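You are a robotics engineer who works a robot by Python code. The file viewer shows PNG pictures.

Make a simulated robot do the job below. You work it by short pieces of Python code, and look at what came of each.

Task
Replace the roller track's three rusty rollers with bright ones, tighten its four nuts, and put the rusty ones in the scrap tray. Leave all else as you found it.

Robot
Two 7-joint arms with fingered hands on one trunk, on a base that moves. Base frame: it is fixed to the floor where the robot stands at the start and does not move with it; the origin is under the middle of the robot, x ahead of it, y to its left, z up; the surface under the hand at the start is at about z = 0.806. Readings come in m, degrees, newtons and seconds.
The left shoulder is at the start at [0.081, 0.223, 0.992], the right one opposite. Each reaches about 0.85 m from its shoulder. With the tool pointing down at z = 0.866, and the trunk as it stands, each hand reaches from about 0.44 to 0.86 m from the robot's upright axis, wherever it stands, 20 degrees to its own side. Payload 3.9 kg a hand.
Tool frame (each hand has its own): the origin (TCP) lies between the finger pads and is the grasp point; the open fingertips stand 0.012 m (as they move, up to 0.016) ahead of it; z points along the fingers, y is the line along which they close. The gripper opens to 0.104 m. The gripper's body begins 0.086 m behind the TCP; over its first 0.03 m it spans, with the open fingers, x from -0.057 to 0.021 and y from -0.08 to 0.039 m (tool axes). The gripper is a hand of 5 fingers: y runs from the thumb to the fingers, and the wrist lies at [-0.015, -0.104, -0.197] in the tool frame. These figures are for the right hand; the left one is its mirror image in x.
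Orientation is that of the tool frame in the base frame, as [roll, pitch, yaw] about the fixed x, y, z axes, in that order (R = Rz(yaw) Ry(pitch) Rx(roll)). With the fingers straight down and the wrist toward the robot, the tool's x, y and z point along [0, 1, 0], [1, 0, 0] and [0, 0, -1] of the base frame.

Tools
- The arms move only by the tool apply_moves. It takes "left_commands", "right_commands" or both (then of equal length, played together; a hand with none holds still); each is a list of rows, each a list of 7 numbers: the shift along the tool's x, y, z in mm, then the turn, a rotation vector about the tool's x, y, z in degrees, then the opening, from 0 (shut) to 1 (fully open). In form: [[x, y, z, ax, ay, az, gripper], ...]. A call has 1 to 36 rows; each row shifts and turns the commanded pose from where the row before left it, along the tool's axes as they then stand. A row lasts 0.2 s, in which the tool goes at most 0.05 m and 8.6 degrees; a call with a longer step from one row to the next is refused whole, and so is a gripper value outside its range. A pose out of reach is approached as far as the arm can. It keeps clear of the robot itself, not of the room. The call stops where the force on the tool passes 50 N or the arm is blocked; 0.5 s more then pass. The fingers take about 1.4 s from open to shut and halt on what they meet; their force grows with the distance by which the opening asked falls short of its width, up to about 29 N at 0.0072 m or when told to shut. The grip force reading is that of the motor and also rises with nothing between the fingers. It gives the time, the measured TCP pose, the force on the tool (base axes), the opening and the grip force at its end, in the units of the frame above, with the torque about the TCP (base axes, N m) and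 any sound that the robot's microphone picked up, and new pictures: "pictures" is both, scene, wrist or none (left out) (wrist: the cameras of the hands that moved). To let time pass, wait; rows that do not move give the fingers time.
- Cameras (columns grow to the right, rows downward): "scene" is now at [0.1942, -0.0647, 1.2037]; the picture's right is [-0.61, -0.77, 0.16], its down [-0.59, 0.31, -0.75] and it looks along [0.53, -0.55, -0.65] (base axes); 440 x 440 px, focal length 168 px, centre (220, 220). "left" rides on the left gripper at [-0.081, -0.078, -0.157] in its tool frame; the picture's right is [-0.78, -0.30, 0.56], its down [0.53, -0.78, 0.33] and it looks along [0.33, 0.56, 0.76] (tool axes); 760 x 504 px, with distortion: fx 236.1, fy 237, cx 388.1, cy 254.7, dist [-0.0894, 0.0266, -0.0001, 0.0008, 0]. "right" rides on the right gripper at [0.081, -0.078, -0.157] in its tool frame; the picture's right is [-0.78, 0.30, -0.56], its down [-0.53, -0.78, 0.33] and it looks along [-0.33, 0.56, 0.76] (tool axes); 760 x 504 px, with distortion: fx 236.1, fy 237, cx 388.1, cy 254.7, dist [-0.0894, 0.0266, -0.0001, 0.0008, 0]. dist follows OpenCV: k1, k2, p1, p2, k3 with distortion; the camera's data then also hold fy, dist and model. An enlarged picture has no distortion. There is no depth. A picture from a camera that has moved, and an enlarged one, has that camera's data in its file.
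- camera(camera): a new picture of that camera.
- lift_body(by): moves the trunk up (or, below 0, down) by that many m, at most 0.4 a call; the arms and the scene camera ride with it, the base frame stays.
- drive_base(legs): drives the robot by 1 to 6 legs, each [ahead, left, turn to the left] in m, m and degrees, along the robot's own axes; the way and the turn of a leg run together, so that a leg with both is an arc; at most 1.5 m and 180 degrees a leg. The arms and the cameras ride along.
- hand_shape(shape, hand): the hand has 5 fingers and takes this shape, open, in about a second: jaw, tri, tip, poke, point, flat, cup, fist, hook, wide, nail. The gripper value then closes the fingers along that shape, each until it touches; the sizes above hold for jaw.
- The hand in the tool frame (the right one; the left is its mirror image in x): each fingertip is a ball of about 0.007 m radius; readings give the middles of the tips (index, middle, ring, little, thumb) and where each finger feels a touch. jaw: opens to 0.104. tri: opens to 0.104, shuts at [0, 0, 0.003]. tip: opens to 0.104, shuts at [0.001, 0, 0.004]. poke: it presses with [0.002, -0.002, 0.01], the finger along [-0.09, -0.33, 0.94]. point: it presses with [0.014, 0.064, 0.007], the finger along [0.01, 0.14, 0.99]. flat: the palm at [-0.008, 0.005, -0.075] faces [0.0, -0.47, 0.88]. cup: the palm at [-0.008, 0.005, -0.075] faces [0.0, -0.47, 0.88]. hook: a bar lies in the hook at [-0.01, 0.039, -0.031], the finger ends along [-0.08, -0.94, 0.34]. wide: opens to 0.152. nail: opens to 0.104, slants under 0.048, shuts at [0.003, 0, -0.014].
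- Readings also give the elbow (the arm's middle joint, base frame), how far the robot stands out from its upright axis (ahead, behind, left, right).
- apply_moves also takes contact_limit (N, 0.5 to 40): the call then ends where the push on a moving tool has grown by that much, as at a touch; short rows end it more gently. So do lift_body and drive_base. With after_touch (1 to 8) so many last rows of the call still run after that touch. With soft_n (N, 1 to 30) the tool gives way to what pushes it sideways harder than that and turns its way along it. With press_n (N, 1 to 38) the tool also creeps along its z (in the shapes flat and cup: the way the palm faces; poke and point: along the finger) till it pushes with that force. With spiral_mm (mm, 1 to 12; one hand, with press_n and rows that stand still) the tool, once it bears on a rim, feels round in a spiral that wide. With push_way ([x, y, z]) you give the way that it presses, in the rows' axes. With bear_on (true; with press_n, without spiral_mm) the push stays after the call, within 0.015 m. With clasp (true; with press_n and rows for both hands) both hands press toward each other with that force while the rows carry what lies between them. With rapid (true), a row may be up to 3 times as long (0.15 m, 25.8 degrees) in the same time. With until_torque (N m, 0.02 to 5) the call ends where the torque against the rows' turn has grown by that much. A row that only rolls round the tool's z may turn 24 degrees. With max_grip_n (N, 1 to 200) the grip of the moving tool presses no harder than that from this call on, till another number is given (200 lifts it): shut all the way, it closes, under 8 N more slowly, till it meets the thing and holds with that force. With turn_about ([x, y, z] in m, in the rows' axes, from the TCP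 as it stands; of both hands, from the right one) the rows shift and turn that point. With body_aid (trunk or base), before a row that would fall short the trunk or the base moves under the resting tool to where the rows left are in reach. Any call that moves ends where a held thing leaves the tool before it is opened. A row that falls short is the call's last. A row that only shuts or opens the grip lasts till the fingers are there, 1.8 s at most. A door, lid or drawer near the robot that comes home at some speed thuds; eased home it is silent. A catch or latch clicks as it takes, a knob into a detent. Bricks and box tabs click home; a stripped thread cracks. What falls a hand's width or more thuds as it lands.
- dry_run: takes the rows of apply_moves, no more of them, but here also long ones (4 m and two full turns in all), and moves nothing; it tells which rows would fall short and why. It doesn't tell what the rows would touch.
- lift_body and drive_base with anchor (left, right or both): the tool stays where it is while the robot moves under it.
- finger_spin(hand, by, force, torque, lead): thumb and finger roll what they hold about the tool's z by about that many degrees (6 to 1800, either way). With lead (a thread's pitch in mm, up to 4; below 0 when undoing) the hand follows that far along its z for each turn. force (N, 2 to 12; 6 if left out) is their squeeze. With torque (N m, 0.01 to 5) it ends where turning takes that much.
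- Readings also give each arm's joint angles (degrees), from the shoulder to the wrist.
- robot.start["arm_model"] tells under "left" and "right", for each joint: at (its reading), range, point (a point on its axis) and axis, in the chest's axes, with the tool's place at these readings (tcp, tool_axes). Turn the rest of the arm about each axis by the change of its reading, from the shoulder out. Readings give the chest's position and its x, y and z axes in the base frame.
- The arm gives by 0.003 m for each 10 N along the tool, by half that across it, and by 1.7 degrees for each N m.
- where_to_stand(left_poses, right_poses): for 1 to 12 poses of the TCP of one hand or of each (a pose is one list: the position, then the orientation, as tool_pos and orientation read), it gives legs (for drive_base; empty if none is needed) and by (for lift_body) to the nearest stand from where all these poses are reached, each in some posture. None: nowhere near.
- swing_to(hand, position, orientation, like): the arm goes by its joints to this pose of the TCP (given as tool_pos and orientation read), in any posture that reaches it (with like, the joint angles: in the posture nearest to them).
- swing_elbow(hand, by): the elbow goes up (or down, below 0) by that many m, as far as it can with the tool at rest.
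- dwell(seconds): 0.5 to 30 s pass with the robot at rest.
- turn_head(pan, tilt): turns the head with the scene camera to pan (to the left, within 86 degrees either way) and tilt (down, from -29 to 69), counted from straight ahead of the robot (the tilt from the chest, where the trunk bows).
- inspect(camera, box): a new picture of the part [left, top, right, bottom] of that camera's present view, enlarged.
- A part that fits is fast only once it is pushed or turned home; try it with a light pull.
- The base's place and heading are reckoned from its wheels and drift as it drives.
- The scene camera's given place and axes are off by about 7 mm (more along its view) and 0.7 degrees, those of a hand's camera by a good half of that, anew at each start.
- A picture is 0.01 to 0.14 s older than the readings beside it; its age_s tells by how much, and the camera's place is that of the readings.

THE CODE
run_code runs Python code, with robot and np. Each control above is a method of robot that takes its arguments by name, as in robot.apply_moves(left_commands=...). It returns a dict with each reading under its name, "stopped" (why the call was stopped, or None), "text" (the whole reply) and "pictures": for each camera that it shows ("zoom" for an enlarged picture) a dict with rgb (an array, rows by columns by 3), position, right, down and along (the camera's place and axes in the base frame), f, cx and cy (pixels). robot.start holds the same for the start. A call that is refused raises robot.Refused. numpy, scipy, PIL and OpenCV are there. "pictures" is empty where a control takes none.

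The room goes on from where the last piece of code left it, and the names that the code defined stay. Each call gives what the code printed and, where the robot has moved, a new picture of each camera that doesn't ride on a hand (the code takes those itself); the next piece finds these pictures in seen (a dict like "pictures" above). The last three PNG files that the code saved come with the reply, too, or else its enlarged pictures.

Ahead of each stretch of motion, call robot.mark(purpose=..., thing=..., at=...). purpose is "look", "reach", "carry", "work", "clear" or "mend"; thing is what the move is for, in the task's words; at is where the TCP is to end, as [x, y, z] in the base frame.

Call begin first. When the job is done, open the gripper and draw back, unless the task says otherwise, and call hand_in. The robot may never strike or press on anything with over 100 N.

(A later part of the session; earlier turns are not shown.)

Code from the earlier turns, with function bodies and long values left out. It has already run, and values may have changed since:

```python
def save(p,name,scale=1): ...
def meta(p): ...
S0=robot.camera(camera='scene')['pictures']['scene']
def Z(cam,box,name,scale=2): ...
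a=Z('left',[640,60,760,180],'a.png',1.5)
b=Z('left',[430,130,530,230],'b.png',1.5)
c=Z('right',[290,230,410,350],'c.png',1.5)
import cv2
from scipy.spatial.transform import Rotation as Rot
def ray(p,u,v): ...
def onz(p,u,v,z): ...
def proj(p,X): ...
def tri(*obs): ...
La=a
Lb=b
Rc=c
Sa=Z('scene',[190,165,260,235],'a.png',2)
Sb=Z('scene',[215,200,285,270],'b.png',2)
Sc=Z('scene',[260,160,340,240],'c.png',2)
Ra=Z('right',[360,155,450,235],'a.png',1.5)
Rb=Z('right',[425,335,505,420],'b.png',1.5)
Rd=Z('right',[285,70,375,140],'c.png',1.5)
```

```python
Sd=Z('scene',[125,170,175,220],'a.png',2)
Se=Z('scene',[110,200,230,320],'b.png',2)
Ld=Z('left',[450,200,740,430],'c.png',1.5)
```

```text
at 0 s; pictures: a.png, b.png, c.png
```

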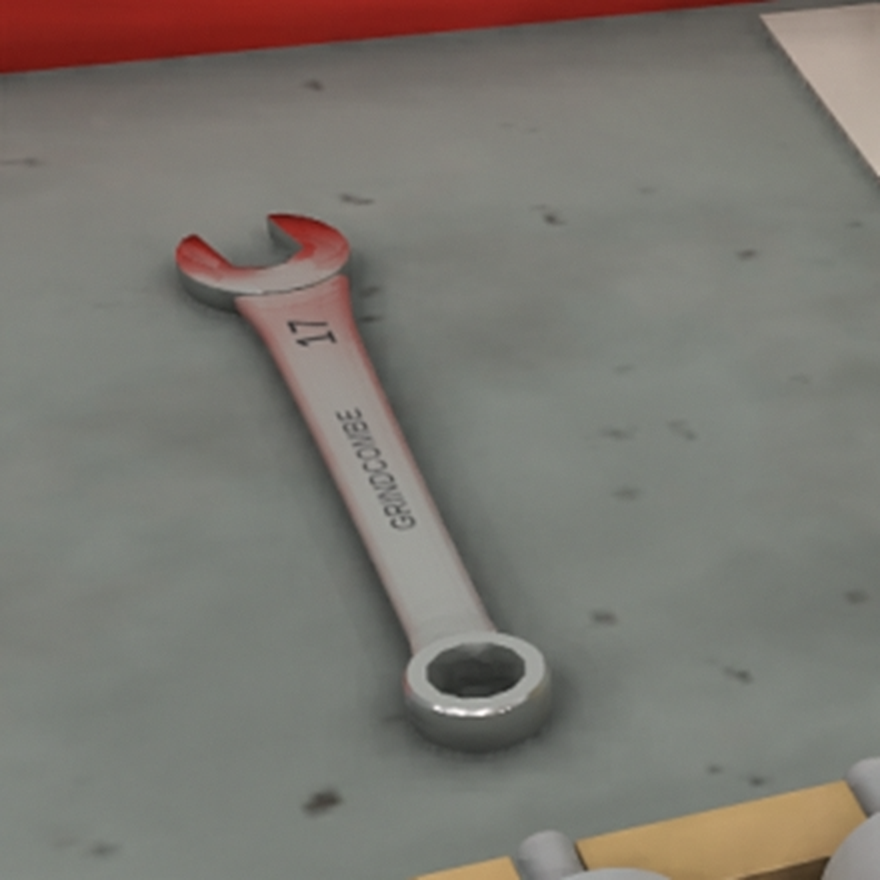

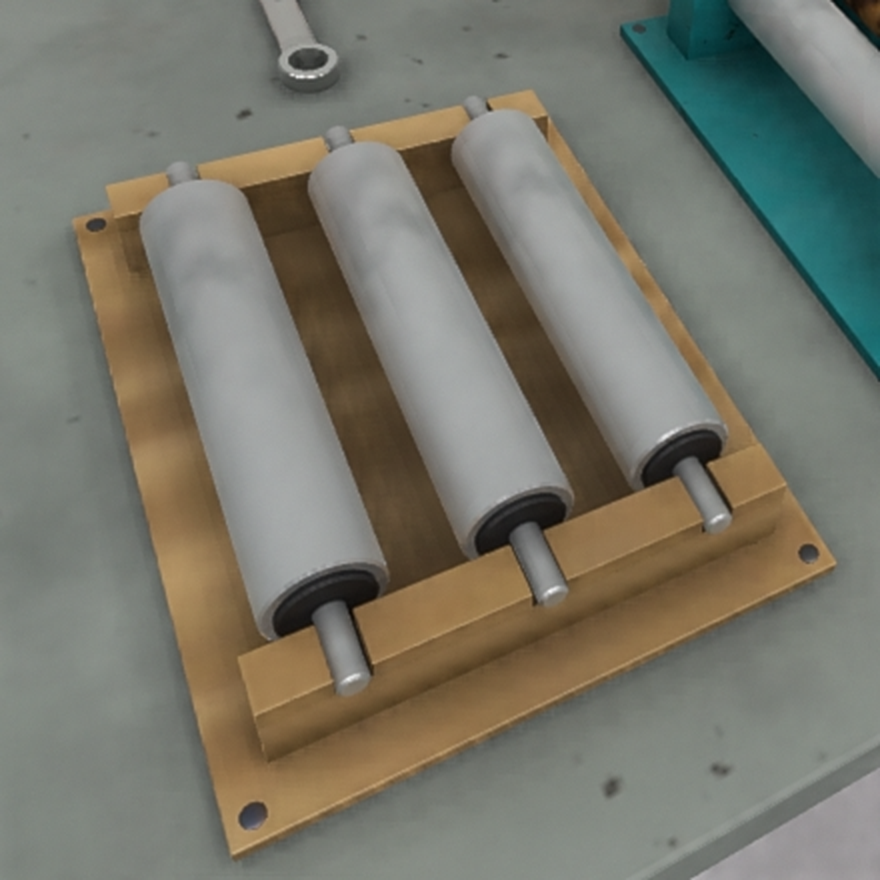

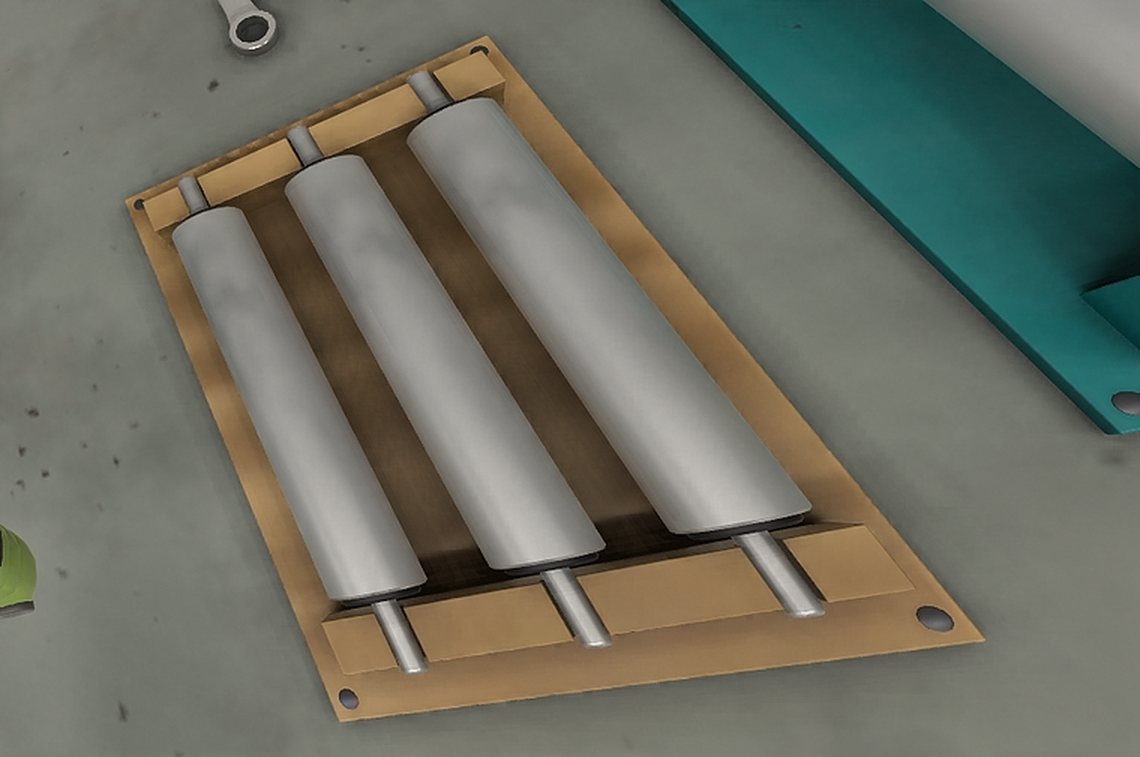

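```python
Re=Z('right',[0,70,335,285],'a.png',1.5)
Sf=Z('scene',[262,155,342,205],'b.png',2)
Sg=Z('scene',[240,130,440,330],'c.png',2)
```

```text
at 0 s; pictures: a.png, b.png, c.png
```

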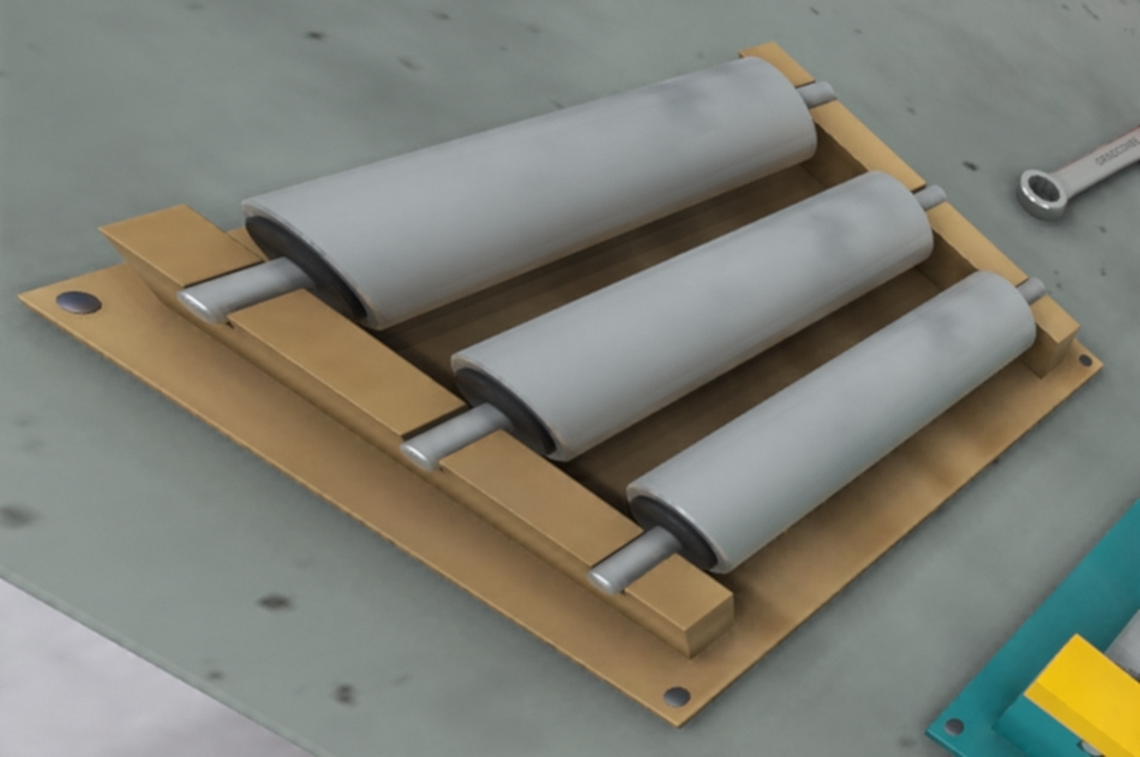

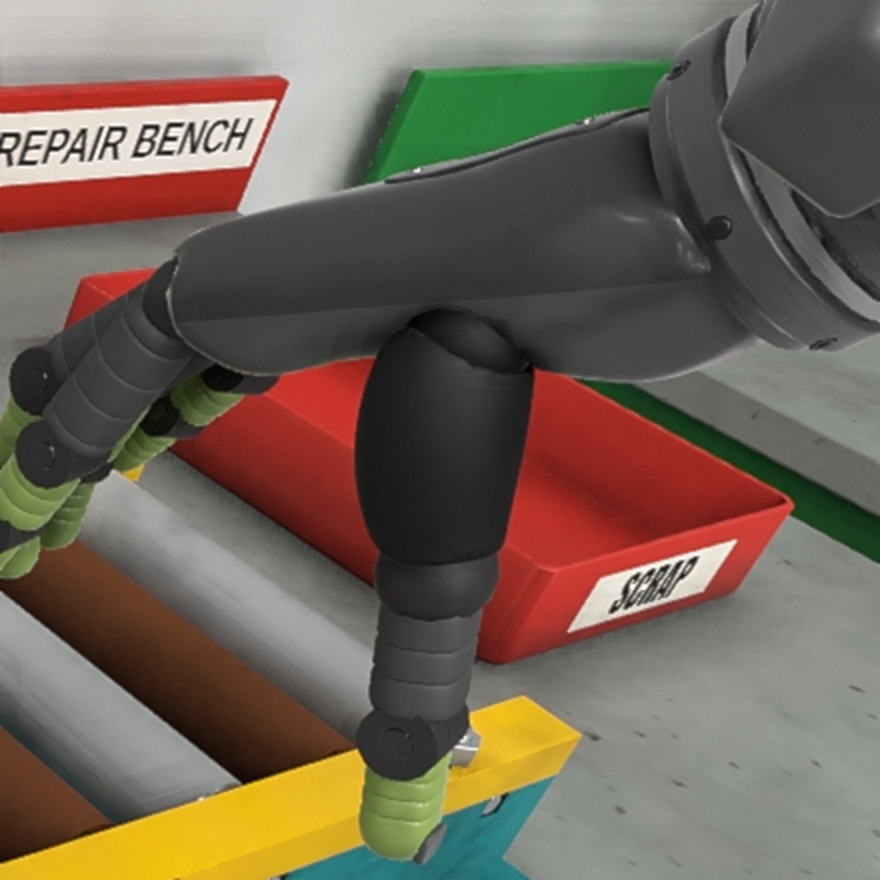

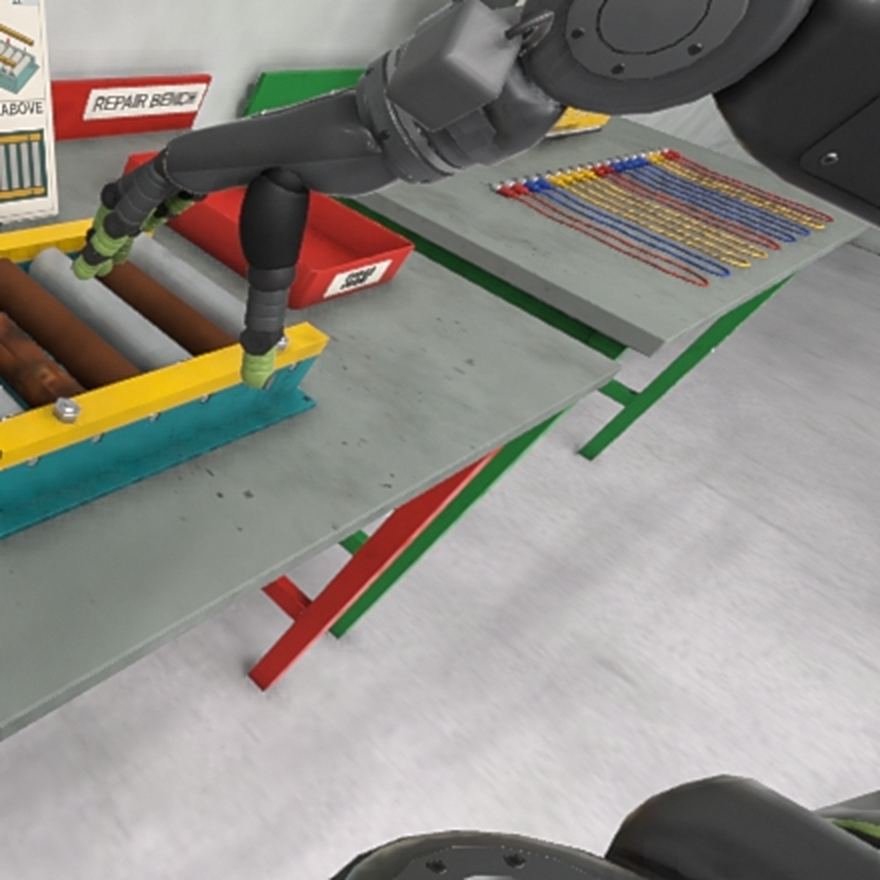

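```python
from scipy.optimize import least_squares
def corr(p,c):
    q=dict(p); Rm=np.stack([p['right'],p['down'],p['along']],1)
    u,_,vt=np.linalg.svd(Rm); Rm=u@vt
    R2=Rm@Rot.from_rotvec(c[3:6]).as_matrix()
    q['position']=np.array(p['position'])+Rm@c[:3]; q['right'],q['down'],q['along']=R2.T
    return q
OBS0=[]
def ob(L,cam,p,s,**pts):
    for k,(u,v) in pts.items(): L.append((cam,meta(p),k,u/s,v/s))
ob(OBS0,'scene',Sa,2,sFL=(369,265),fbo=(157,308),fbi=(196,354),fbil=(190,404),fwil=(175,541),rvFL=(90,490),nbi=(576,781),nbo=(637,853),sNL=(826,713))
ob(OBS0,'scene',Sb,2,sNL=(512,272),nbi=(262,342),nbo=(324,414),nbol=(307,465),nwl=(258,604),rvNL=(238,650))
ob(OBS0,'scene',Sc,2,nbRi=(546,476),nbRo=(603,515),rvNR=(547,667))
ob(OBS0,'scene',Sd,2,ring=(475,669),jawL=(194,235),jawR=(267,215),spot1=(322,801),spot2=(603,617))
ob(OBS0,'scene',Se,2,kNL=(253,815),kNR=(808,553),kFL=(96,225),wNLo=(256,714),wNRo=(786,484),wNLi=(239,657),wFRo=(531,90),wFLo=(107,186),spot3=(612,787),spot4=(720,769))
ob(OBS0,'left',La,1.5,sFL=(577,272),fbo=(113,489),fbi=(196,556),fbil=(175,607),fwil=(122,741))
ob(OBS0,'left',Lb,1.5,ring=(698,588),jawL=(402,193),jawR=(446,152),spot1=(607,718),spot2=(783,483))
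ob(OBS0,'left',Ld,1.5,kNL=(348,698),kNR=(934,618),kFL=(139,205),kFR=(479,51),wNLo=(343,674),wNRo=(915,589),wNLi=(323,622),wFRo=(483,52),wFLo=(143,201),rvNL=(1129,403))
ob(OBS0,'right',Rc,1.5,sNL=(598,348),nbi=(363,123),nbo=(288,211),nbol=(265,237),nwl=(206,299),rvNL=(132,298))
ob(OBS0,'right',Ra,1.5,sFL=(621,373),fbo=(377,138),fbi=(321,203),fbil=(275,253),fwil=(151,392),rvFL=(180,268))
ob(OBS0,'right',Rb,1.5,nbRi=(778,458),nbRo=(762,591),rvNR=(513,608),sNR=(616,370))
ob(OBS0,'right',Rd,1.5,ring=(366,517),jawL=(779,227),jawR=(841,278),spot1=(150,450),spot2=(539,637))
ob(OBS0,'right',Re,1.5,kNL=(78,302),kNR=(677,696),kFR=(1085,360),wNLo=(99,228),wNRo=(686,629),wNLi=(185,204),wFRo=(1080,326),wFLo=(774,41),spot3=(275,602),spot4=(344,693))
def BA(OBS,zfix={},prior=None):
    cams=['scene','left','right']
    from collections import Counter
    cnt=Counter((o[2]) for o in OBS)
    names=[n for n in cnt if len({(o[0],tuple(np.round(o[1]['position'],3))) for o in OBS if o[2]==n})>1]
    O=[o for o in OBS if o[2] in names]
    X0=np.array([tri(*[(o[1],o[3],o[4]) for o in O if o[2]==n])[0] for n in names])
    sig=np.array([[.004,.004,.006,.007,.007,.007],[.0025,.0025,.003,.004,.004,.004],[.0025,.0025,.003,.004,.004,.004]])
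    def res(x,show=False):
        C=x[:18].reshape(3,6); X=x[18:].reshape(-1,3); r=[]
        for cam,p,n,u,v in O:
            e=(proj(corr(p,C[cams.index(cam)]),X[names.index(n)])[0]-[u,v])
            if show and np.abs(e).max()>1.5: print(cam,n,e)
            r+=list(e/0.7)
        r+=list((C/sig).ravel())
        for n,z in zfix.items(): r.append((X[names.index(n),2]-z)/0.002)
        return np.array(r)
    s=least_squares(res,np.r_[np.zeros(18),X0.ravel()],x_scale=1e-3,loss='soft_l1',f_scale=2); res(s.x,True)
    print('rms',np.sqrt(np.mean(s.fun**2)))
    return dict(zip(cams,s.x[:18].reshape(3,6))),dict(zip(names,s.x[18:].reshape(-1,3)))
CAL,P0=BA(OBS0,{'spot1':.806,'spot3':.806})
for k,v in CAL.items(): print(k,v[:3]*1000,np.degrees(v[3:]))
for k,v in P0.items(): print(k,v)
S=lambda p:corr(p,CAL['scene'])
print('sNR',onz(corr(Rb,CAL['right']),616/1.5,370/1.5,P0['sNL'][2]))
print('edge',[onz(S(S0),u/2.4,v/2.4,.806) for u,v in[(0,1040),(400,810),(910,512),(97,436),(400,411)]])
print('tray',onz(S(Sf),495/2,663/2,.806),onz(S(Sf),728/2,592/2,.806),[onz(S(Sf),u/2,v/2,.856) for u,v in[(548,568),(793,503),(82,278)]])
print('sign',[onz(S(Sa),u/2,v/2,.806) for u,v in[(0,300),(795,175)]],onz(S(S0),438/2.4,457/2.4,.806))
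```

```text
rms 0.4628350087204186
scene [ 1.7791 -4.9585 -5.6903] [-0.2505  0.3415  0.0996]
left [ 1.9631 -0.171   4.5877] [ 0.2458 -0.2852  0.118 ]
right [-0.2725 -0.4103 -4.088 ] [ 0.0733  0.0358 -0.4625]
sFL [ 0.604  -0.4576  0.8934]
fbo [ 0.6253 -0.3957  0.8817]
fbi [ 0.6005 -0.3924  0.8812]
fbil [ 0.6004 -0.3923  0.8644]
fwil [ 0.5998 -0.3923  0.8132]
rvFL [ 0.6348 -0.3843  0.8131]
nbi [ 0.4108 -0.3679  0.8826]
nbo [ 0.3862 -0.3647  0.8821]
sNL [ 0.3907 -0.4306  0.8929]
nbol [ 0.3861 -0.3649  0.865 ]
nwl [ 0.3865 -0.365   0.814 ]
rvNL [ 0.3788 -0.3514  0.813 ]
nbRi [ 0.3638 -0.7375  0.8809]
nbRo [ 0.3389 -0.7349  0.8807]
rvNR [ 0.3281 -0.7439  0.8125]
ring [ 0.6812 -0.224   0.8162]
jawL [ 0.8734 -0.2343  0.8107]
jawR [ 0.8756 -0.2521  0.811 ]
spot1 [ 0.6685 -0.1874  0.8054]
spot2 [ 0.7009 -0.2583  0.8049]
kNL [ 0.3645 -0.0778  0.8123]
kNR [ 0.3403 -0.2665  0.812 ]
kFL [ 0.6208 -0.1107  0.8117]
wNLo [ 0.3766 -0.087   0.8432]
wNRo [ 0.3542 -0.2611  0.8427]
wNLi [ 0.3953 -0.0895  0.8432]
wFRo [ 0.5839 -0.2908  0.8423]
wFLo [ 0.6072 -0.1168  0.8428]
spot3 [ 0.3141 -0.1672  0.8061]
spot4 [ 0.2991 -0.1978  0.8063]
kFR [ 0.597  -0.2995  0.8114]
sNR [ 0.3593 -0.6715  0.8929]
edge [array([0.3253, 0.1276, 0.806 ]), array([ 0.296 , -0.0942,  0.806 ]), array([ 0.16  , -1.1868,  0.806 ]), array([1.0165, 0.0571, 0.806 ]), array([ 0.94  , -0.4026,  0.806 ])]
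tray [ 0.424  -0.9034  0.806 ] [ 0.3979 -1.1013  0.806 ] [array([ 0.4255, -0.9035,  0.856 ]), array([ 0.3978, -1.1091,  0.856 ]), array([ 0.7205, -0.94  ,  0.856 ])]
sign [array([ 0.7517, -0.4228,  0.806 ]), array([ 0.7009, -0.7958,  0.806 ])] [ 0.7538 -0.3865  0.806 ]
at 0 s; pictures: none, as the robot has not moved
```

```python
th=np.radians(-7.3); C0=np.array([0.4817,-0.5646])
def W0(u,v,z): return np.array([C0[0]+u*np.cos(th)-v*np.sin(th),C0[1]+u*np.sin(th)+v*np.cos(th),z])
def pose0(u,v,z,yaw): return [float(x) for x in W0(u,v,z)]+[180,0,yaw-7.3]
Lsp=[pose0(0.29,0.366,0.817,0)]
Lrack=[pose0(-0.049,0.313,0.845,0),pose0(-0.049,0.433,0.845,0)]
Ltr=[pose0(0,0.091,0.86,0),pose0(0,0.03,0.86,0),pose0(0,-0.091,0.86,0)]
Lnut=[pose0(su*0.1075,sv*0.1215+0.13,0.89,90) for su in(-1,1) for sv in(-1,1)]
Rnut=[pose0(su*0.1075,sv*0.1215,0.89,110) for su in(-1,1) for sv in(-1,1)]
Rtr=[pose0(0,0.091,0.86,180),pose0(0,-0.091,0.86,180)]
Rtray=[pose0(0.136,-0.39,0.835,180),pose0(0.136,-0.5,0.835,180)]
Rbar=[pose0(-0.1075,0,0.875,90),pose0(0.1075,0,0.875,90)]
def ws(l,r):
    k={}
    if l:k['left_poses']=l
    if r:k['right_poses']=r
    try: print(robot.where_to_stand(**k)['text'])
    except Exception as e: print('ERR',e)
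ws(Lsp+Lrack+Ltr+Lnut,Rnut+Rtr+Rtray+Rbar)
ws(Lrack+Ltr+Lnut,Rnut+Rtr+Rtray+Rbar)
ws(Lsp,None)
ws(Lrack+Ltr+Lnut,Rnut+Rtr+Rbar)
ws(None,Rnut+Rtr+Rtray+Rbar)
```

```text
legs: None
by: None
legs: None
by: None
legs: [[0.15, -0.15, 0.0], [0.0, 0.0, -60.0]]
by: 0.1
legs: [[0.0, -0.375, 0.0], [0.0, 0.0, -15.0]]
by: 0.1
legs: [[0.075, -0.675, 0.0]]
by: 0.1
at 0 s; pictures: scene
```

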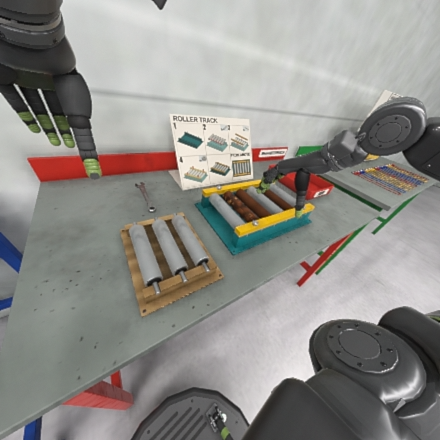

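```python
AM=robot.start['arm_model']
def fk(side,q,full=False):
    m=AM[side]; Rm=np.eye(3); t=np.zeros(3); ax=[];pt=[]
    for i in range(7):
        a=np.array(m['axis'][i]);a/=np.linalg.norm(a);p=np.array(m['point'][i])
        ax.append(Rm@a);pt.append(Rm@p+t)
        Ri=Rot.from_rotvec(a*np.radians(q[i]-m['at'][i])).as_matrix()
        t=t+Rm@(p-Ri@p); Rm=Rm@Ri
    P=Rm@np.array(m['tcp'])+t; Rt=Rm@np.array(m['tool_axes']).T
    return (P,Rt,np.array(ax),np.array(pt)) if full else (P,Rt)
def ik(side,P,Rt,q0,iters=60,margin=3):
    lo,hi=np.array(AM[side]['range']).T; q=np.array(q0,float)
    for it in range(iters):
        p,Rr,ax,pt=fk(side,q,True)
        e=np.r_[P-p,0.3*Rot.from_matrix(Rt@Rr.T).as_rotvec()]
        if np.linalg.norm(e)<3e-4: return q,np.linalg.norm(e)
        J=np.vstack([np.cross(ax,p-pt).T,0.3*ax.T])
        w=np.ones(7)
        for k in range(2):
            Jw=J*w; dq=w*(Jw.T@np.linalg.solve(Jw@Jw.T+1e-4*np.eye(6),e))
            bad=((q<=lo+margin+1e-6)&(dq<0))|((q>=hi-margin-1e-6)&(dq>0))
            if not bad.any():break
            w[bad]=0
        dq=np.degrees(dq); dq*=min(1,20/max(1e-9,np.abs(dq).max()))
        q=np.clip(q+dq,lo+margin,hi-margin)
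    return q,np.linalg.norm(e)
def RY(yaw): return Rot.from_euler('xyz',[180,0,yaw],degrees=True).as_matrix()
chP=np.array([0.0436,0,1.0025]); chR=Rot.from_euler('y',14.47,degrees=True).as_matrix()
rng=np.random.default_rng(0)
def reach(side,P,Rt,chP=chP,chR=chR,n=5):
    Pc=chR.T@(np.array(P)-chP); Rc_=chR.T@Rt; lo,hi=np.array(AM[side]['range']).T
    best=None
    for s in range(n):
        q0=[AM['left']['at'],AM['right']['at'],[60,50,-40,90,80,-60,10]][s] if s<3 else rng.uniform(lo,hi)
        q,e=ik(side,Pc,Rc_,q0)
        if best is None or e<best[1]: best=(q,e)
        if e<1e-3:break
    return best
print(fk('left',AM['left']['at']))
for side,yaw in[('right',90),('right',135),('right',180),('left',90),('left',45),('left',0)]:
    print(side,yaw,'cols y=0.5..-0.6')
    for x in np.arange(0.85,0.29,-0.05):
        print('%.2f'%x,''.join('#' if reach(side,[x,y,0.87],RY(yaw),n=3)[1]<1e-3 else ('|' if abs(y)<1e-6 else '.') for y in np.arange(0.5,-0.61,-0.1)))
```

```text
(array([ 0.416 , -0.0712,  0.2043]), array([[ 0.0003,  0.9683,  0.2497],
       [ 1.    ,  0.0006, -0.0035],
       [-0.0035,  0.2497, -0.9683]]))
right 90 cols y=0.5..-0.6
0.85 .....|......
0.80 .....|###...
0.75 .....#####..
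0.70 ....#######.
0.65 ....########
0.60 ...#########
0.55 ...#########
0.50 ...#########
0.45 ...#########
0.40 ...####..###
0.35 ...###...###
0.30 ....#|....##
right 135 cols y=0.5..-0.6
0.85 .....|......
0.80 .....|......
0.75 .....####...
0.70 ....######..
0.65 ...########.
0.60 ...########.
0.55 ...#########
0.50 ...#########
0.45 ...#########
0.40 ...#########
0.35 ...###..####
0.30 ...##|...###
right 180 cols y=0.5..-0.6
0.85 .....|......
0.80 .....|......
0.75 .....|......
0.70 .....|......
0.65 ....#####...
0.60 ...#######..
0.55 ...########.
0.50 ...########.
0.45 ..##########
0.40 ..##########
0.35 ..##########
0.30 ..####.#####
left 90 cols y=0.5..-0.6
0.85 .....|......
0.80 ..###|......
0.75 .#####......
0.70 #######.....
0.65 #######.....
0.60 ########....
0.55 ########....
0.50 ########....
0.45 ########....
0.40 ##..####....
0.35 ##...##.....
0.30 #....##.....
left 45 cols y=0.5..-0.6
0.85 .....|......
0.80 .....|......
0.75 ..####......
0.70 .######.....
0.65 ########....
0.60 ########....
0.55 ########....
0.50 ########....
0.45 ########....
0.40 ########....
0.35 ###..###....
0.30 ##...|##....
left 0 cols y=0.5..-0.6
0.85 .....|......
0.80 .....|......
0.75 .....|......
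0.70 .....|......
0.65 ..#####.....
0.60 .######.....
0.55 ########....
0.50 ########....
0.45 #########...
0.40 #########...
0.35 #########...
0.30 ####.####...
at 0 s; pictures: none, as the robot has not moved
```

```python
def wsq(l=None,r=None):
    k={}
    if l:k['left_poses']=[[float(x) for x in p] for p in l]
    if r:k['right_poses']=[[float(x) for x in p] for p in r]
    o=robot.where_to_stand(**k); return o['legs'],o['by']
for x in[0.6,0.64,0.68,0.72,0.76,0.8]:
    print('L yaw0',x,wsq(l=[[x,0.15,0.817,180,0,0]]))
for x in[0.3,0.34,0.38,0.42]:
    print('R yaw90 near',x,wsq(r=[[x,0.0,0.875,180,0,90]]),'yaw135',wsq(r=[[x,-0.13,0.885,180,0,135]]))
for y in[0.3,0.35,0.4,0.45]:
    print('R rack',y,wsq(r=[[0.44,y,0.845,180,0,180]]))
for y in[-0.3,-0.4,-0.5,-0.55]:
    print('R tray',y,wsq(r=[[0.6,y,0.835,180,0,180]]))
```

```text
L yaw0 0.6 ([], -0.1)
L yaw0 0.64 ([[0.075, 0.0, 0.0]], 0.0)
L yaw0 0.68 ([[0.075, 0.0, 0.0]], -0.1)
L yaw0 0.72 ([[0.075, 0.0, 0.0], [0.0, 0.0, -15.0]], -0.1)
L yaw0 0.76 ([[0.075, 0.225, 0.0], [0.0, 0.0, -30.0]], -0.1)
L yaw0 0.8 ([[0.075, 0.225, 0.0], [0.0, 0.0, -60.0]], 0.0)
R yaw90 near 0.3 ([], 0.0) yaw135 ([], -0.1)
R yaw90 near 0.34 ([], 0.0) yaw135 ([], 0.1)
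R yaw90 near 0.38 ([], 0.0) yaw135 ([], 0.0)
R yaw90 near 0.42 ([], 0.0) yaw135 ([], 0.0)
R rack 0.3 ([[0.0, 0.0, 15.0]], 0.0)
R rack 0.35 ([[0.0, 0.15, 0.0]], 0.0)
R rack 0.4 ([[0.0, 0.225, 0.0]], 0.0)
R rack 0.45 ([[0.075, 0.225, 0.0]], 0.0)
R tray -0.3 ([[0.075, 0.0, 0.0]], 0.0)
R tray -0.4 ([[0.075, -0.075, 0.0]], 0.0)
R tray -0.5 ([[0.15, -0.15, 0.0]], 0.0)
R tray -0.55 ([[0.15, -0.15, 0.0]], 0.0)
at 0 s; pictures: scene
```

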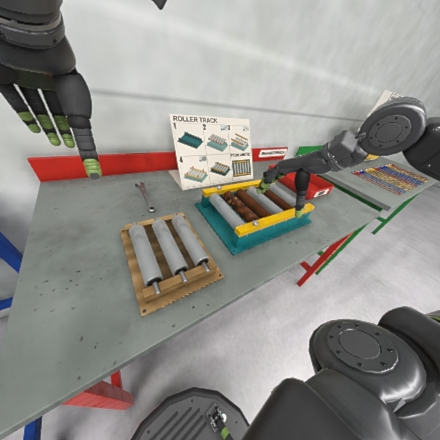

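```python
ST=dict(robot.start)
def pose(side,st=None):
    st=st or ST
    return np.array(st[side+'_tool_pos'],float),Rot.from_euler('xyz',st[side+'_orientation'],degrees=True).as_matrix()
def row(P0_,R0_,P1,R1,g):
    return [float(x) for x in np.r_[R0_.T@(np.array(P1)-P0_)*1000,Rot.from_matrix(R0_.T@R1).as_rotvec(degrees=True),g]]
def dry(side,wps,short=True):
    P,Rm=pose(side); rows=[]
    for P1,R1 in wps:
        rows.append(row(P,Rm,P1,R1,1)); P,Rm=np.array(P1,float),R1
    o=robot.dry_run(**{side+'_commands':rows}); return o['text']
for x in[0.62,0.66,0.70,0.74]:
    print('L yaw0',x,dry('left',[([0.55,0.15,0.95],RY(30)),([x,0.15,0.817],RY(0))]))
for y in[0.25,0.3,0.35,0.4]:
    print('R rack',y,dry('right',[([0.5,-0.1,0.95],RY(150)),([0.44,y,0.845],RY(180))]))
for y in[-0.4,-0.5,-0.55]:
    print('R tray',y,dry('right',[([0.5,-0.3,0.95],RY(150)),([0.6,y,0.835],RY(180))]))
for x in[0.3,0.34,0.38,0.42]:
    print('R near',x,dry('right',[([0.55,-0.1,0.95],RY(90)),([x,0,0.875],RY(90))]))
```

```text
L yaw0 0.62 every row is in reach
left fingertips at the last pose, as now bent (base frame): [[0.613, 0.094, 0.815], [0.63, 0.093, 0.814], [0.647, 0.092, 0.818], [0.662, 0.095, 0.837], [0.619, 0.211, 0.816]]
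L yaw0 0.66 every row is in reach
left fingertips at the last pose, as now bent (base frame): [[0.653, 0.094, 0.815], [0.67, 0.093, 0.814], [0.687, 0.092, 0.818], [0.702, 0.095, 0.837], [0.659, 0.211, 0.816]]
L yaw0 0.7 left hand would fall short: row 2 (row 2: the arm is stretched; short by 0.003 m and 0.0 degrees; the last pose is in reach with the trunk moved by -0.05 m; with body_aid the robot looks for a place from which the rows are in reach)
left fingertips at the last pose, as now bent (base frame): [[0.693, 0.094, 0.815], [0.71, 0.093, 0.815], [0.727, 0.092, 0.819], [0.742, 0.095, 0.838], [0.699, 0.211, 0.816]]
L yaw0 0.74 left hand would fall short: row 2 (row 2: the arm is stretched; short by 0.042 m and 5.0 degrees; no clear posture reaches the last pose from here; it does with the base 0.1 m ahead and 0.0 to the left; it does with the tool turned by [0.0, -30.0, 0.0] degrees about the base axes; with body_aid the robot looks for a place from which the rows are in reach)
left fingertips at the last pose, as now bent (base frame): [[0.733, 0.094, 0.816], [0.75, 0.093, 0.815], [0.767, 0.092, 0.819], [0.782, 0.095, 0.838], [0.739, 0.211, 0.817]]
R rack 0.25 right hand would fall short: row 2 (row 2: the arm would meet the other arm; short by 0.303 m and 24.0 degrees; another posture of the arm reaches the last pose; with body_aid the robot looks for a place from which the rows are in reach)
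right fingertips at the last pose, as now bent (base frame): [[0.434, 0.308, 0.842], [0.451, 0.309, 0.841], [0.468, 0.309, 0.845], [0.483, 0.307, 0.864], [0.439, 0.191, 0.843]]
R rack 0.3 right hand would fall short: row 2 (row 2: the arm would meet the other arm; short by 0.352 m and 25.0 degrees; another posture of the arm reaches the last pose; with body_aid the robot looks for a place from which the rows are in reach)
right fingertips at the last pose, as now bent (base frame): [[0.434, 0.358, 0.842], [0.451, 0.359, 0.841], [0.468, 0.359, 0.845], [0.483, 0.357, 0.864], [0.439, 0.241, 0.843]]
R rack 0.35 right hand would fall short: row 2 (row 2: the arm would meet the other arm; short by 0.401 m and 26.0 degrees; no clear posture reaches the last pose from here; it does with the base 0.0 m ahead and 0.1 to the left; it does with the tool turned by [15.0, 0.0, 0.0] degrees about the base axes; with body_aid the robot looks for a place from which the rows are in reach)
right fingertips at the last pose, as now bent (base frame): [[0.434, 0.408, 0.842], [0.451, 0.409, 0.841], [0.468, 0.409, 0.845], [0.483, 0.407, 0.864], [0.44, 0.291, 0.843]]
R rack 0.4 right hand would fall short: row 2 (row 2: the arm would meet the other arm; short by 0.451 m and 27.0 degrees; no clear posture reaches the last pose from here; it does with the base 0.0 m ahead and 0.1 to the left; it does with the tool turned by [30.0, 0.0, 0.0] degrees about the base axes; with body_aid the robot looks for a place from which the rows are in reach)
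right fingertips at the last pose, as now bent (base frame): [[0.434, 0.458, 0.842], [0.451, 0.459, 0.841], [0.468, 0.459, 0.845], [0.483, 0.457, 0.864], [0.44, 0.341, 0.843]]
R tray -0.4 every row is in reach
right fingertips at the last pose, as now bent (base frame): [[0.593, -0.342, 0.833], [0.61, -0.341, 0.832], [0.627, -0.341, 0.836], [0.642, -0.343, 0.855], [0.599, -0.459, 0.834]]
R tray -0.5 right hand would fall short: row 2 (row 2: joint 1, 5 at its end (1 is at the shoulder); short by 0.028 m and 3.0 degrees; no clear posture reaches the last pose from here; it does with the base 0.1 m ahead and 0.0 to the left; it does with the tool turned by [0.0, -30.0, 0.0] degrees about the base axes; with body_aid the robot looks for a place from which the rows are in reach)
right fingertips at the last pose, as now bent (base frame): [[0.593, -0.442, 0.833], [0.61, -0.441, 0.832], [0.627, -0.441, 0.836], [0.642, -0.443, 0.855], [0.599, -0.559, 0.834]]
R tray -0.55 right hand would fall short: row 2 (row 2: joint 5 at its end (1 is at the shoulder); short by 0.063 m and 6.0 degrees; no clear posture reaches the last pose from here; it does with the base 0.2 m ahead and 0.0 to the left; it does with the tool turned by [-21.0, -21.0, 0.0] degrees about the base axes; with body_aid the robot looks for a place from which the rows are in reach)
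right fingertips at the last pose, as now bent (base frame): [[0.593, -0.492, 0.833], [0.61, -0.491, 0.832], [0.627, -0.491, 0.836], [0.642, -0.493, 0.855], [0.599, -0.609, 0.834]]
R near 0.3 right hand would fall short: row 1, 2 (row 1: the arm would meet the other arm; short by 0.019 m and 0.0 degrees; another posture of the arm reaches the last pose; with body_aid the robot looks for a place from which the rows are in reach)
right fingertips at the last pose, as now bent (base frame): [[0.358, 0.006, 0.873], [0.359, -0.011, 0.872], [0.359, -0.028, 0.876], [0.357, -0.043, 0.895], [0.241, 0.0, 0.874]]
R near 0.34 right hand would fall short: row 1, 2 (row 1: the arm would meet the other arm; short by 0.019 m and 0.0 degrees; another posture of the arm reaches the last pose; with body_aid the robot looks for a place from which the rows are in reach)
right fingertips at the last pose, as now bent (base frame): [[0.398, 0.006, 0.873], [0.399, -0.011, 0.872], [0.399, -0.028, 0.876], [0.397, -0.043, 0.895], [0.281, 0.0, 0.874]]
R near 0.38 right hand would fall short: row 1, 2 (row 1: the arm would meet the other arm; short by 0.019 m and 0.0 degrees; another posture of the arm reaches the last pose; with body_aid the robot looks for a place from which the rows are in reach)
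right fingertips at the last pose, as now bent (base frame): [[0.438, 0.006, 0.873], [0.439, -0.011, 0.872], [0.439, -0.028, 0.876], [0.437, -0.043, 0.895], [0.321, 0.0, 0.874]]
R near 0.42 right hand would fall short: row 1, 2 (row 1: the arm would meet the other arm; short by 0.019 m and 0.0 degrees; another posture of the arm reaches the last pose; with body_aid the robot looks for a place from which the rows are in reach)
right fingertips at the last pose, as now bent (base frame): [[0.478, 0.006, 0.873], [0.479, -0.011, 0.872], [0.479, -0.028, 0.876], [0.477, -0.043, 0.895], [0.361, 0.0, 0.874]]
at 0 s; pictures: scene
```

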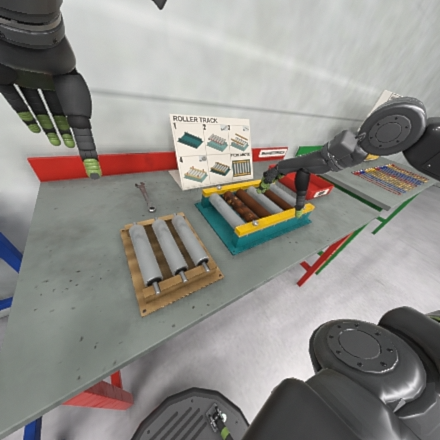

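```python
LOG=[]
def upd(o):
    global ST
    ST.update({k:v for k,v in o.items() if k not in('pictures','text')}); LOG.append({k:v for k,v in o.items() if k!='pictures'}); return o
def leg_to(xy,hd):
    x,y,h=ST['robot x, y, heading']; t=np.radians(hd-h); d=Rot.from_euler('z',-h,degrees=True).apply([xy[0]-x,xy[1]-y,0])
    v=Rot.from_euler('z',-t/2).apply(d)/np.sinc(t/2/np.pi); return [float(v[0]),float(v[1]),float(hd-h)]
A=W0(-0.49,0.27,0)[:2]; hA=-37.3
Ri=Rot.from_euler('z',-hA,degrees=True).as_matrix()
for z in (0.817,0.9):
    print(reach('left',Ri@(W0(0.28,0.366,z)-np.r_[A,0]),Ri@RY(-7.3)))
lg=leg_to(A,hA); print(A,lg)
robot.mark(purpose='reach',thing='spanner',at=[float(x) for x in W0(0.28,0.366,0.817)])
o=upd(robot.drive_base(legs=[lg])); print(o['text'])
o=upd(robot.turn_head(pan=5,tilt=35)); print(meta(o['pictures']['scene']))
save(o['pictures']['scene'],'a.png',2.2)
```

```text
(array([ 91.3706,  50.3901, -48.7442,  41.0194,  96.0454, -92.2087, -70.9773]), np.float64(5.54652732635837e-05))
(array([ 102.7559,   47.1385,  -47.662 ,   35.1082,   90.7994, -100.746 ,  -68.9285]), np.float64(2.540145279114112e-05))
[ 0.03   -0.2345] [0.1059759981218537, -0.21698700131568327, -37.4]
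clock: 2.8
left_tool_pos: [0.3858, -0.5903, 1.0936]
left_orientation: [-179.8, -0.1, 53.4]
left_contact_force: [0.1, -0.2, 1.1]
left_torque: [0.02, -0.01, 0.0]
left_grip_width: 0.1037
left_grip_force: 0.0
left_shape: jaw
left_fingertips: [[-0.0056, 0.058, 0.0031], [0.0108, 0.059, 0.0034], [0.0276, 0.0599, 0.0004], [0.043, 0.0574, -0.0194], [-0.0004, -0.0587, 0.0019]]
left_joint angles: [127.3, -1.7, -60.0, 77.5, 67.8, -115.3, 70.5]
left_elbow: [0.4514, -0.2999, 1.1282]
right_tool_pos: [0.0565, -0.7822, 0.9989]
right_orientation: [-180.0, -0.1, 53.3]
right_contact_force: [-0.1, 0.0, 0.7]
right_torque: [0.01, 0.02, -0.04]
right_grip_width: 0.1036
right_grip_force: 0.0
right_shape: jaw
right_fingertips: [[0.0066, 0.058, 0.003], [-0.0113, 0.0585, 0.0045], [-0.0275, 0.0591, -0.0002], [-0.0426, 0.0571, -0.0184], [-0.0003, -0.0587, 0.0022]]
right_joint angles: [61.9, 128.0, -24.2, 122.5, 118.7, -63.1, 13.7]
right_elbow: [-0.3025, -0.5923, 1.1372]
trunk travel left (down, up): [-0.125, 0.266]
robot x, y, heading: [0.0265, -0.2343, -36.6]
stands out: [0.574, 0.44, 0.283, 0.562]
chest position: [0.0654, -0.2603, 1.0012]
chest axes: [[0.7763, -0.5788, -0.2497], [0.5982, 0.8014, 0.002], [0.199, -0.1509, 0.9683]]
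head pan, tilt: [-39.4, 29.4]
{'position': array([ 0.2034, -0.3542,  1.1901]), 'right': array([-0.5283, -0.8487, -0.024 ]), 'down': array([-0.6363,  0.4144, -0.6507]), 'along': array([ 0.5622, -0.3285, -0.759 ]), 'f': 168.4, 'cx': 220.0, 'cy': 220.0, 'age_s': 0.04}
at 4 s; pictures: scene, a.png
```

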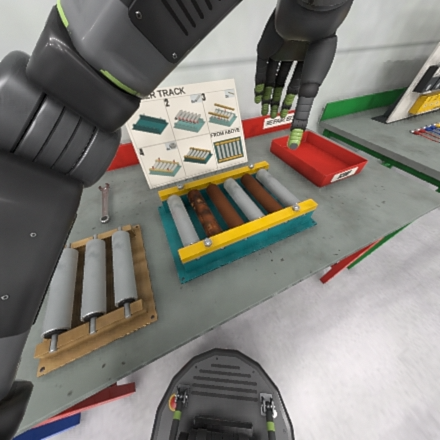

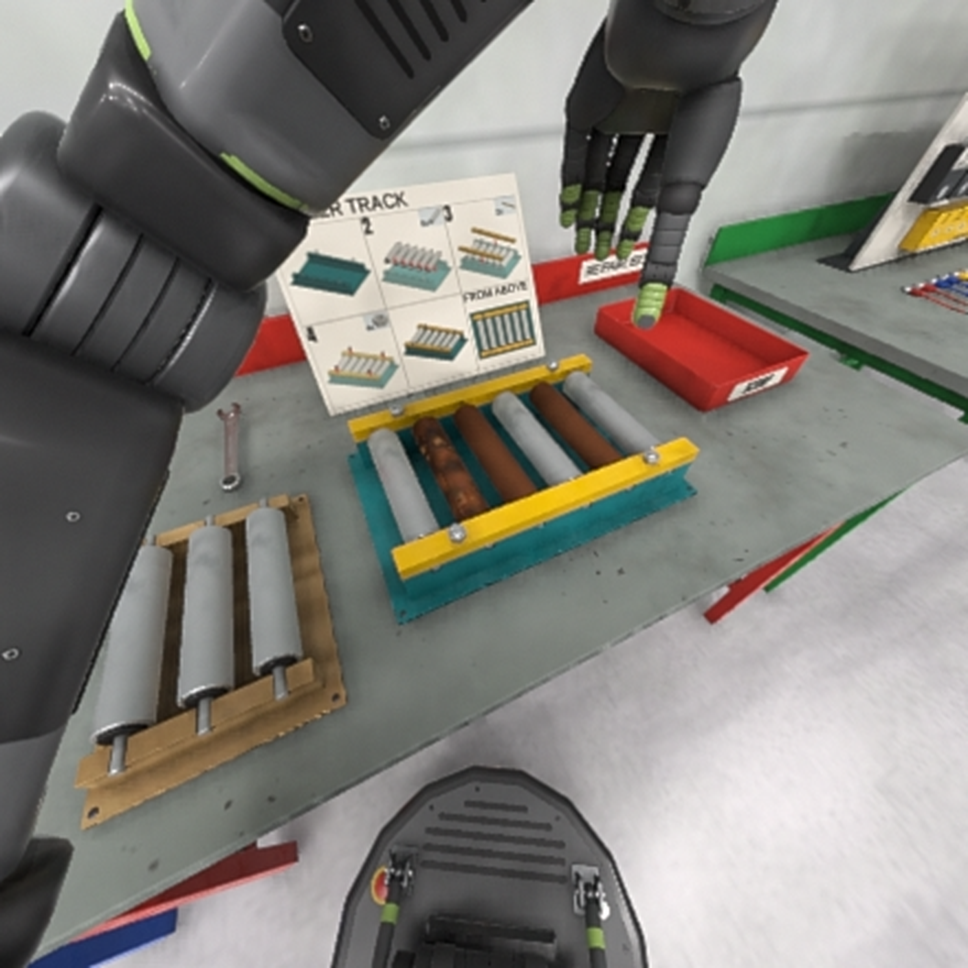

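```python
L1=robot.camera(camera='left')['pictures']['left']; save(L1,'a.png',1.6)
S1a=Z('scene',[152,175,232,290],'b.png',2)
S1b=Z('scene',[235,125,375,235],'c.png',2)
```

```text
at 4 s; pictures: a.png, b.png, c.png
```

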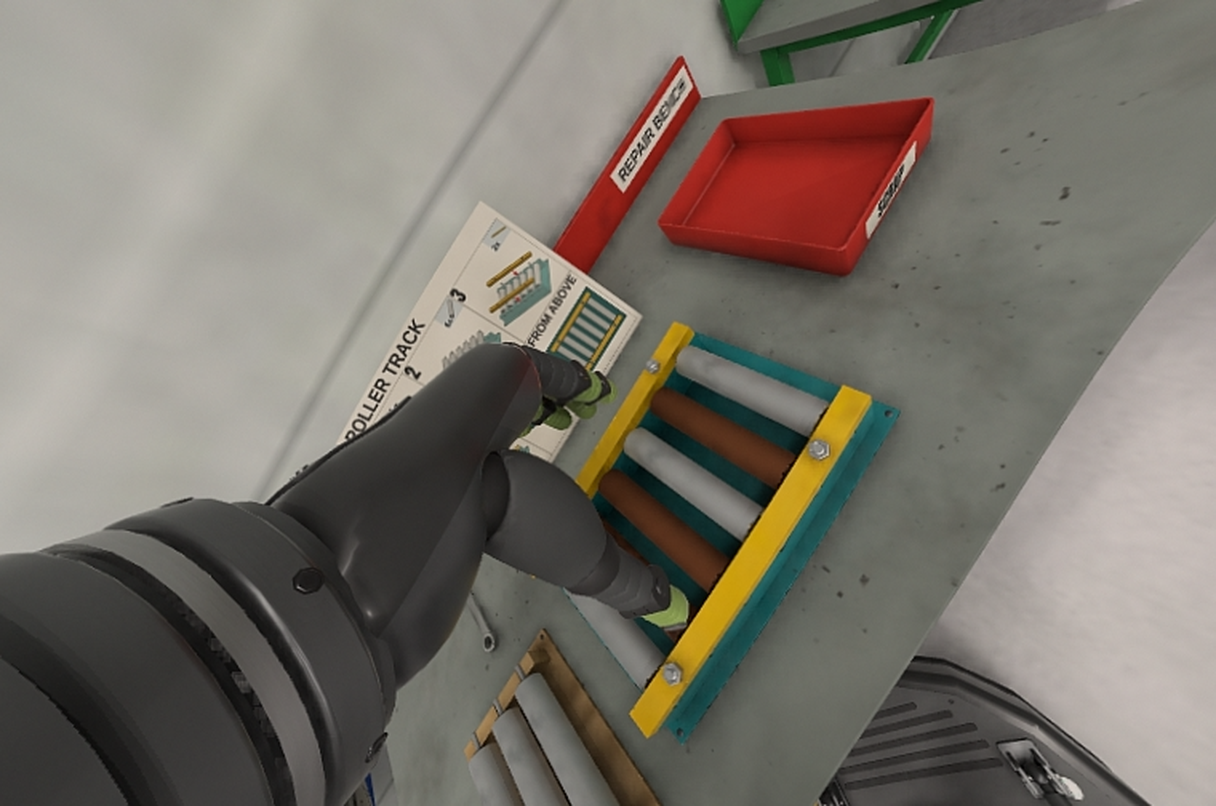

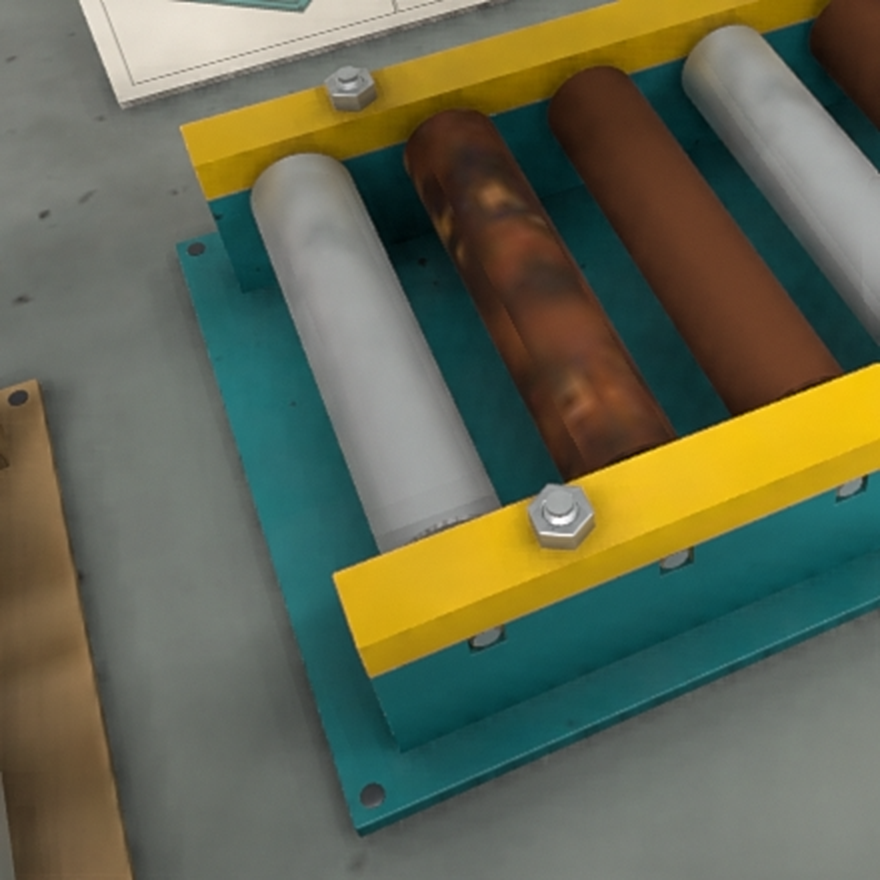

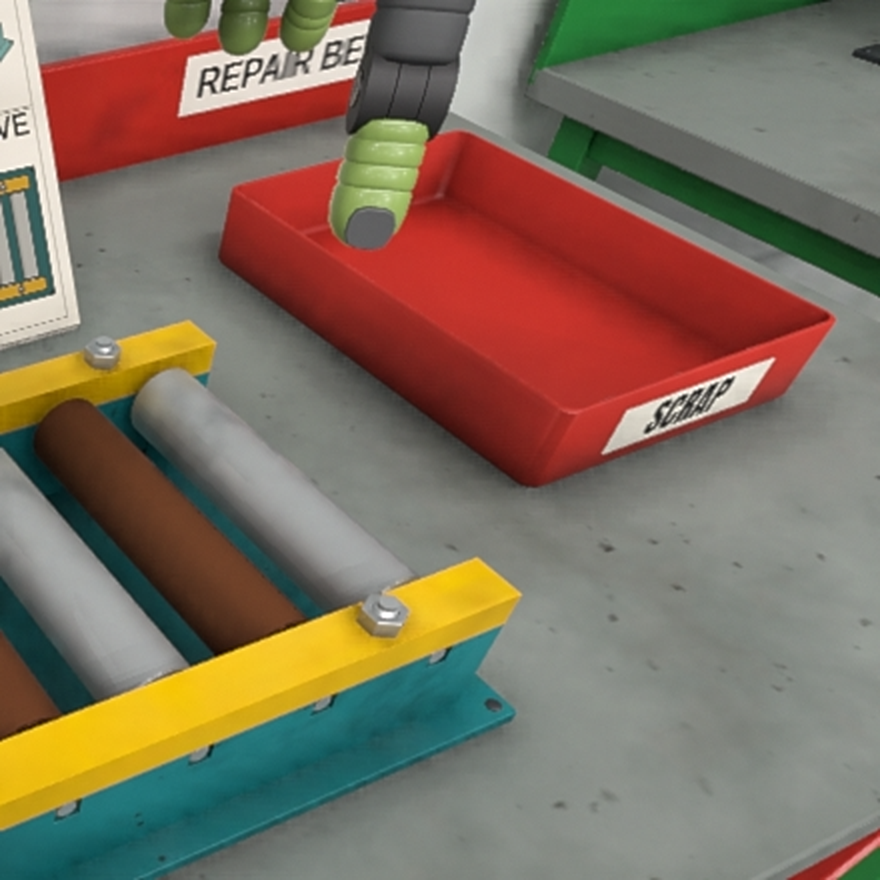

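```python
L1a=Z('left',[390,190,570,305],'a.png',1.5)
L1b=Z('left',[280,370,460,480],'b.png',1.5)
L1c=Z('left',[395,50,600,185],'c.png',1.5)
```

```text
at 4 s; pictures: a.png, b.png, c.png
```

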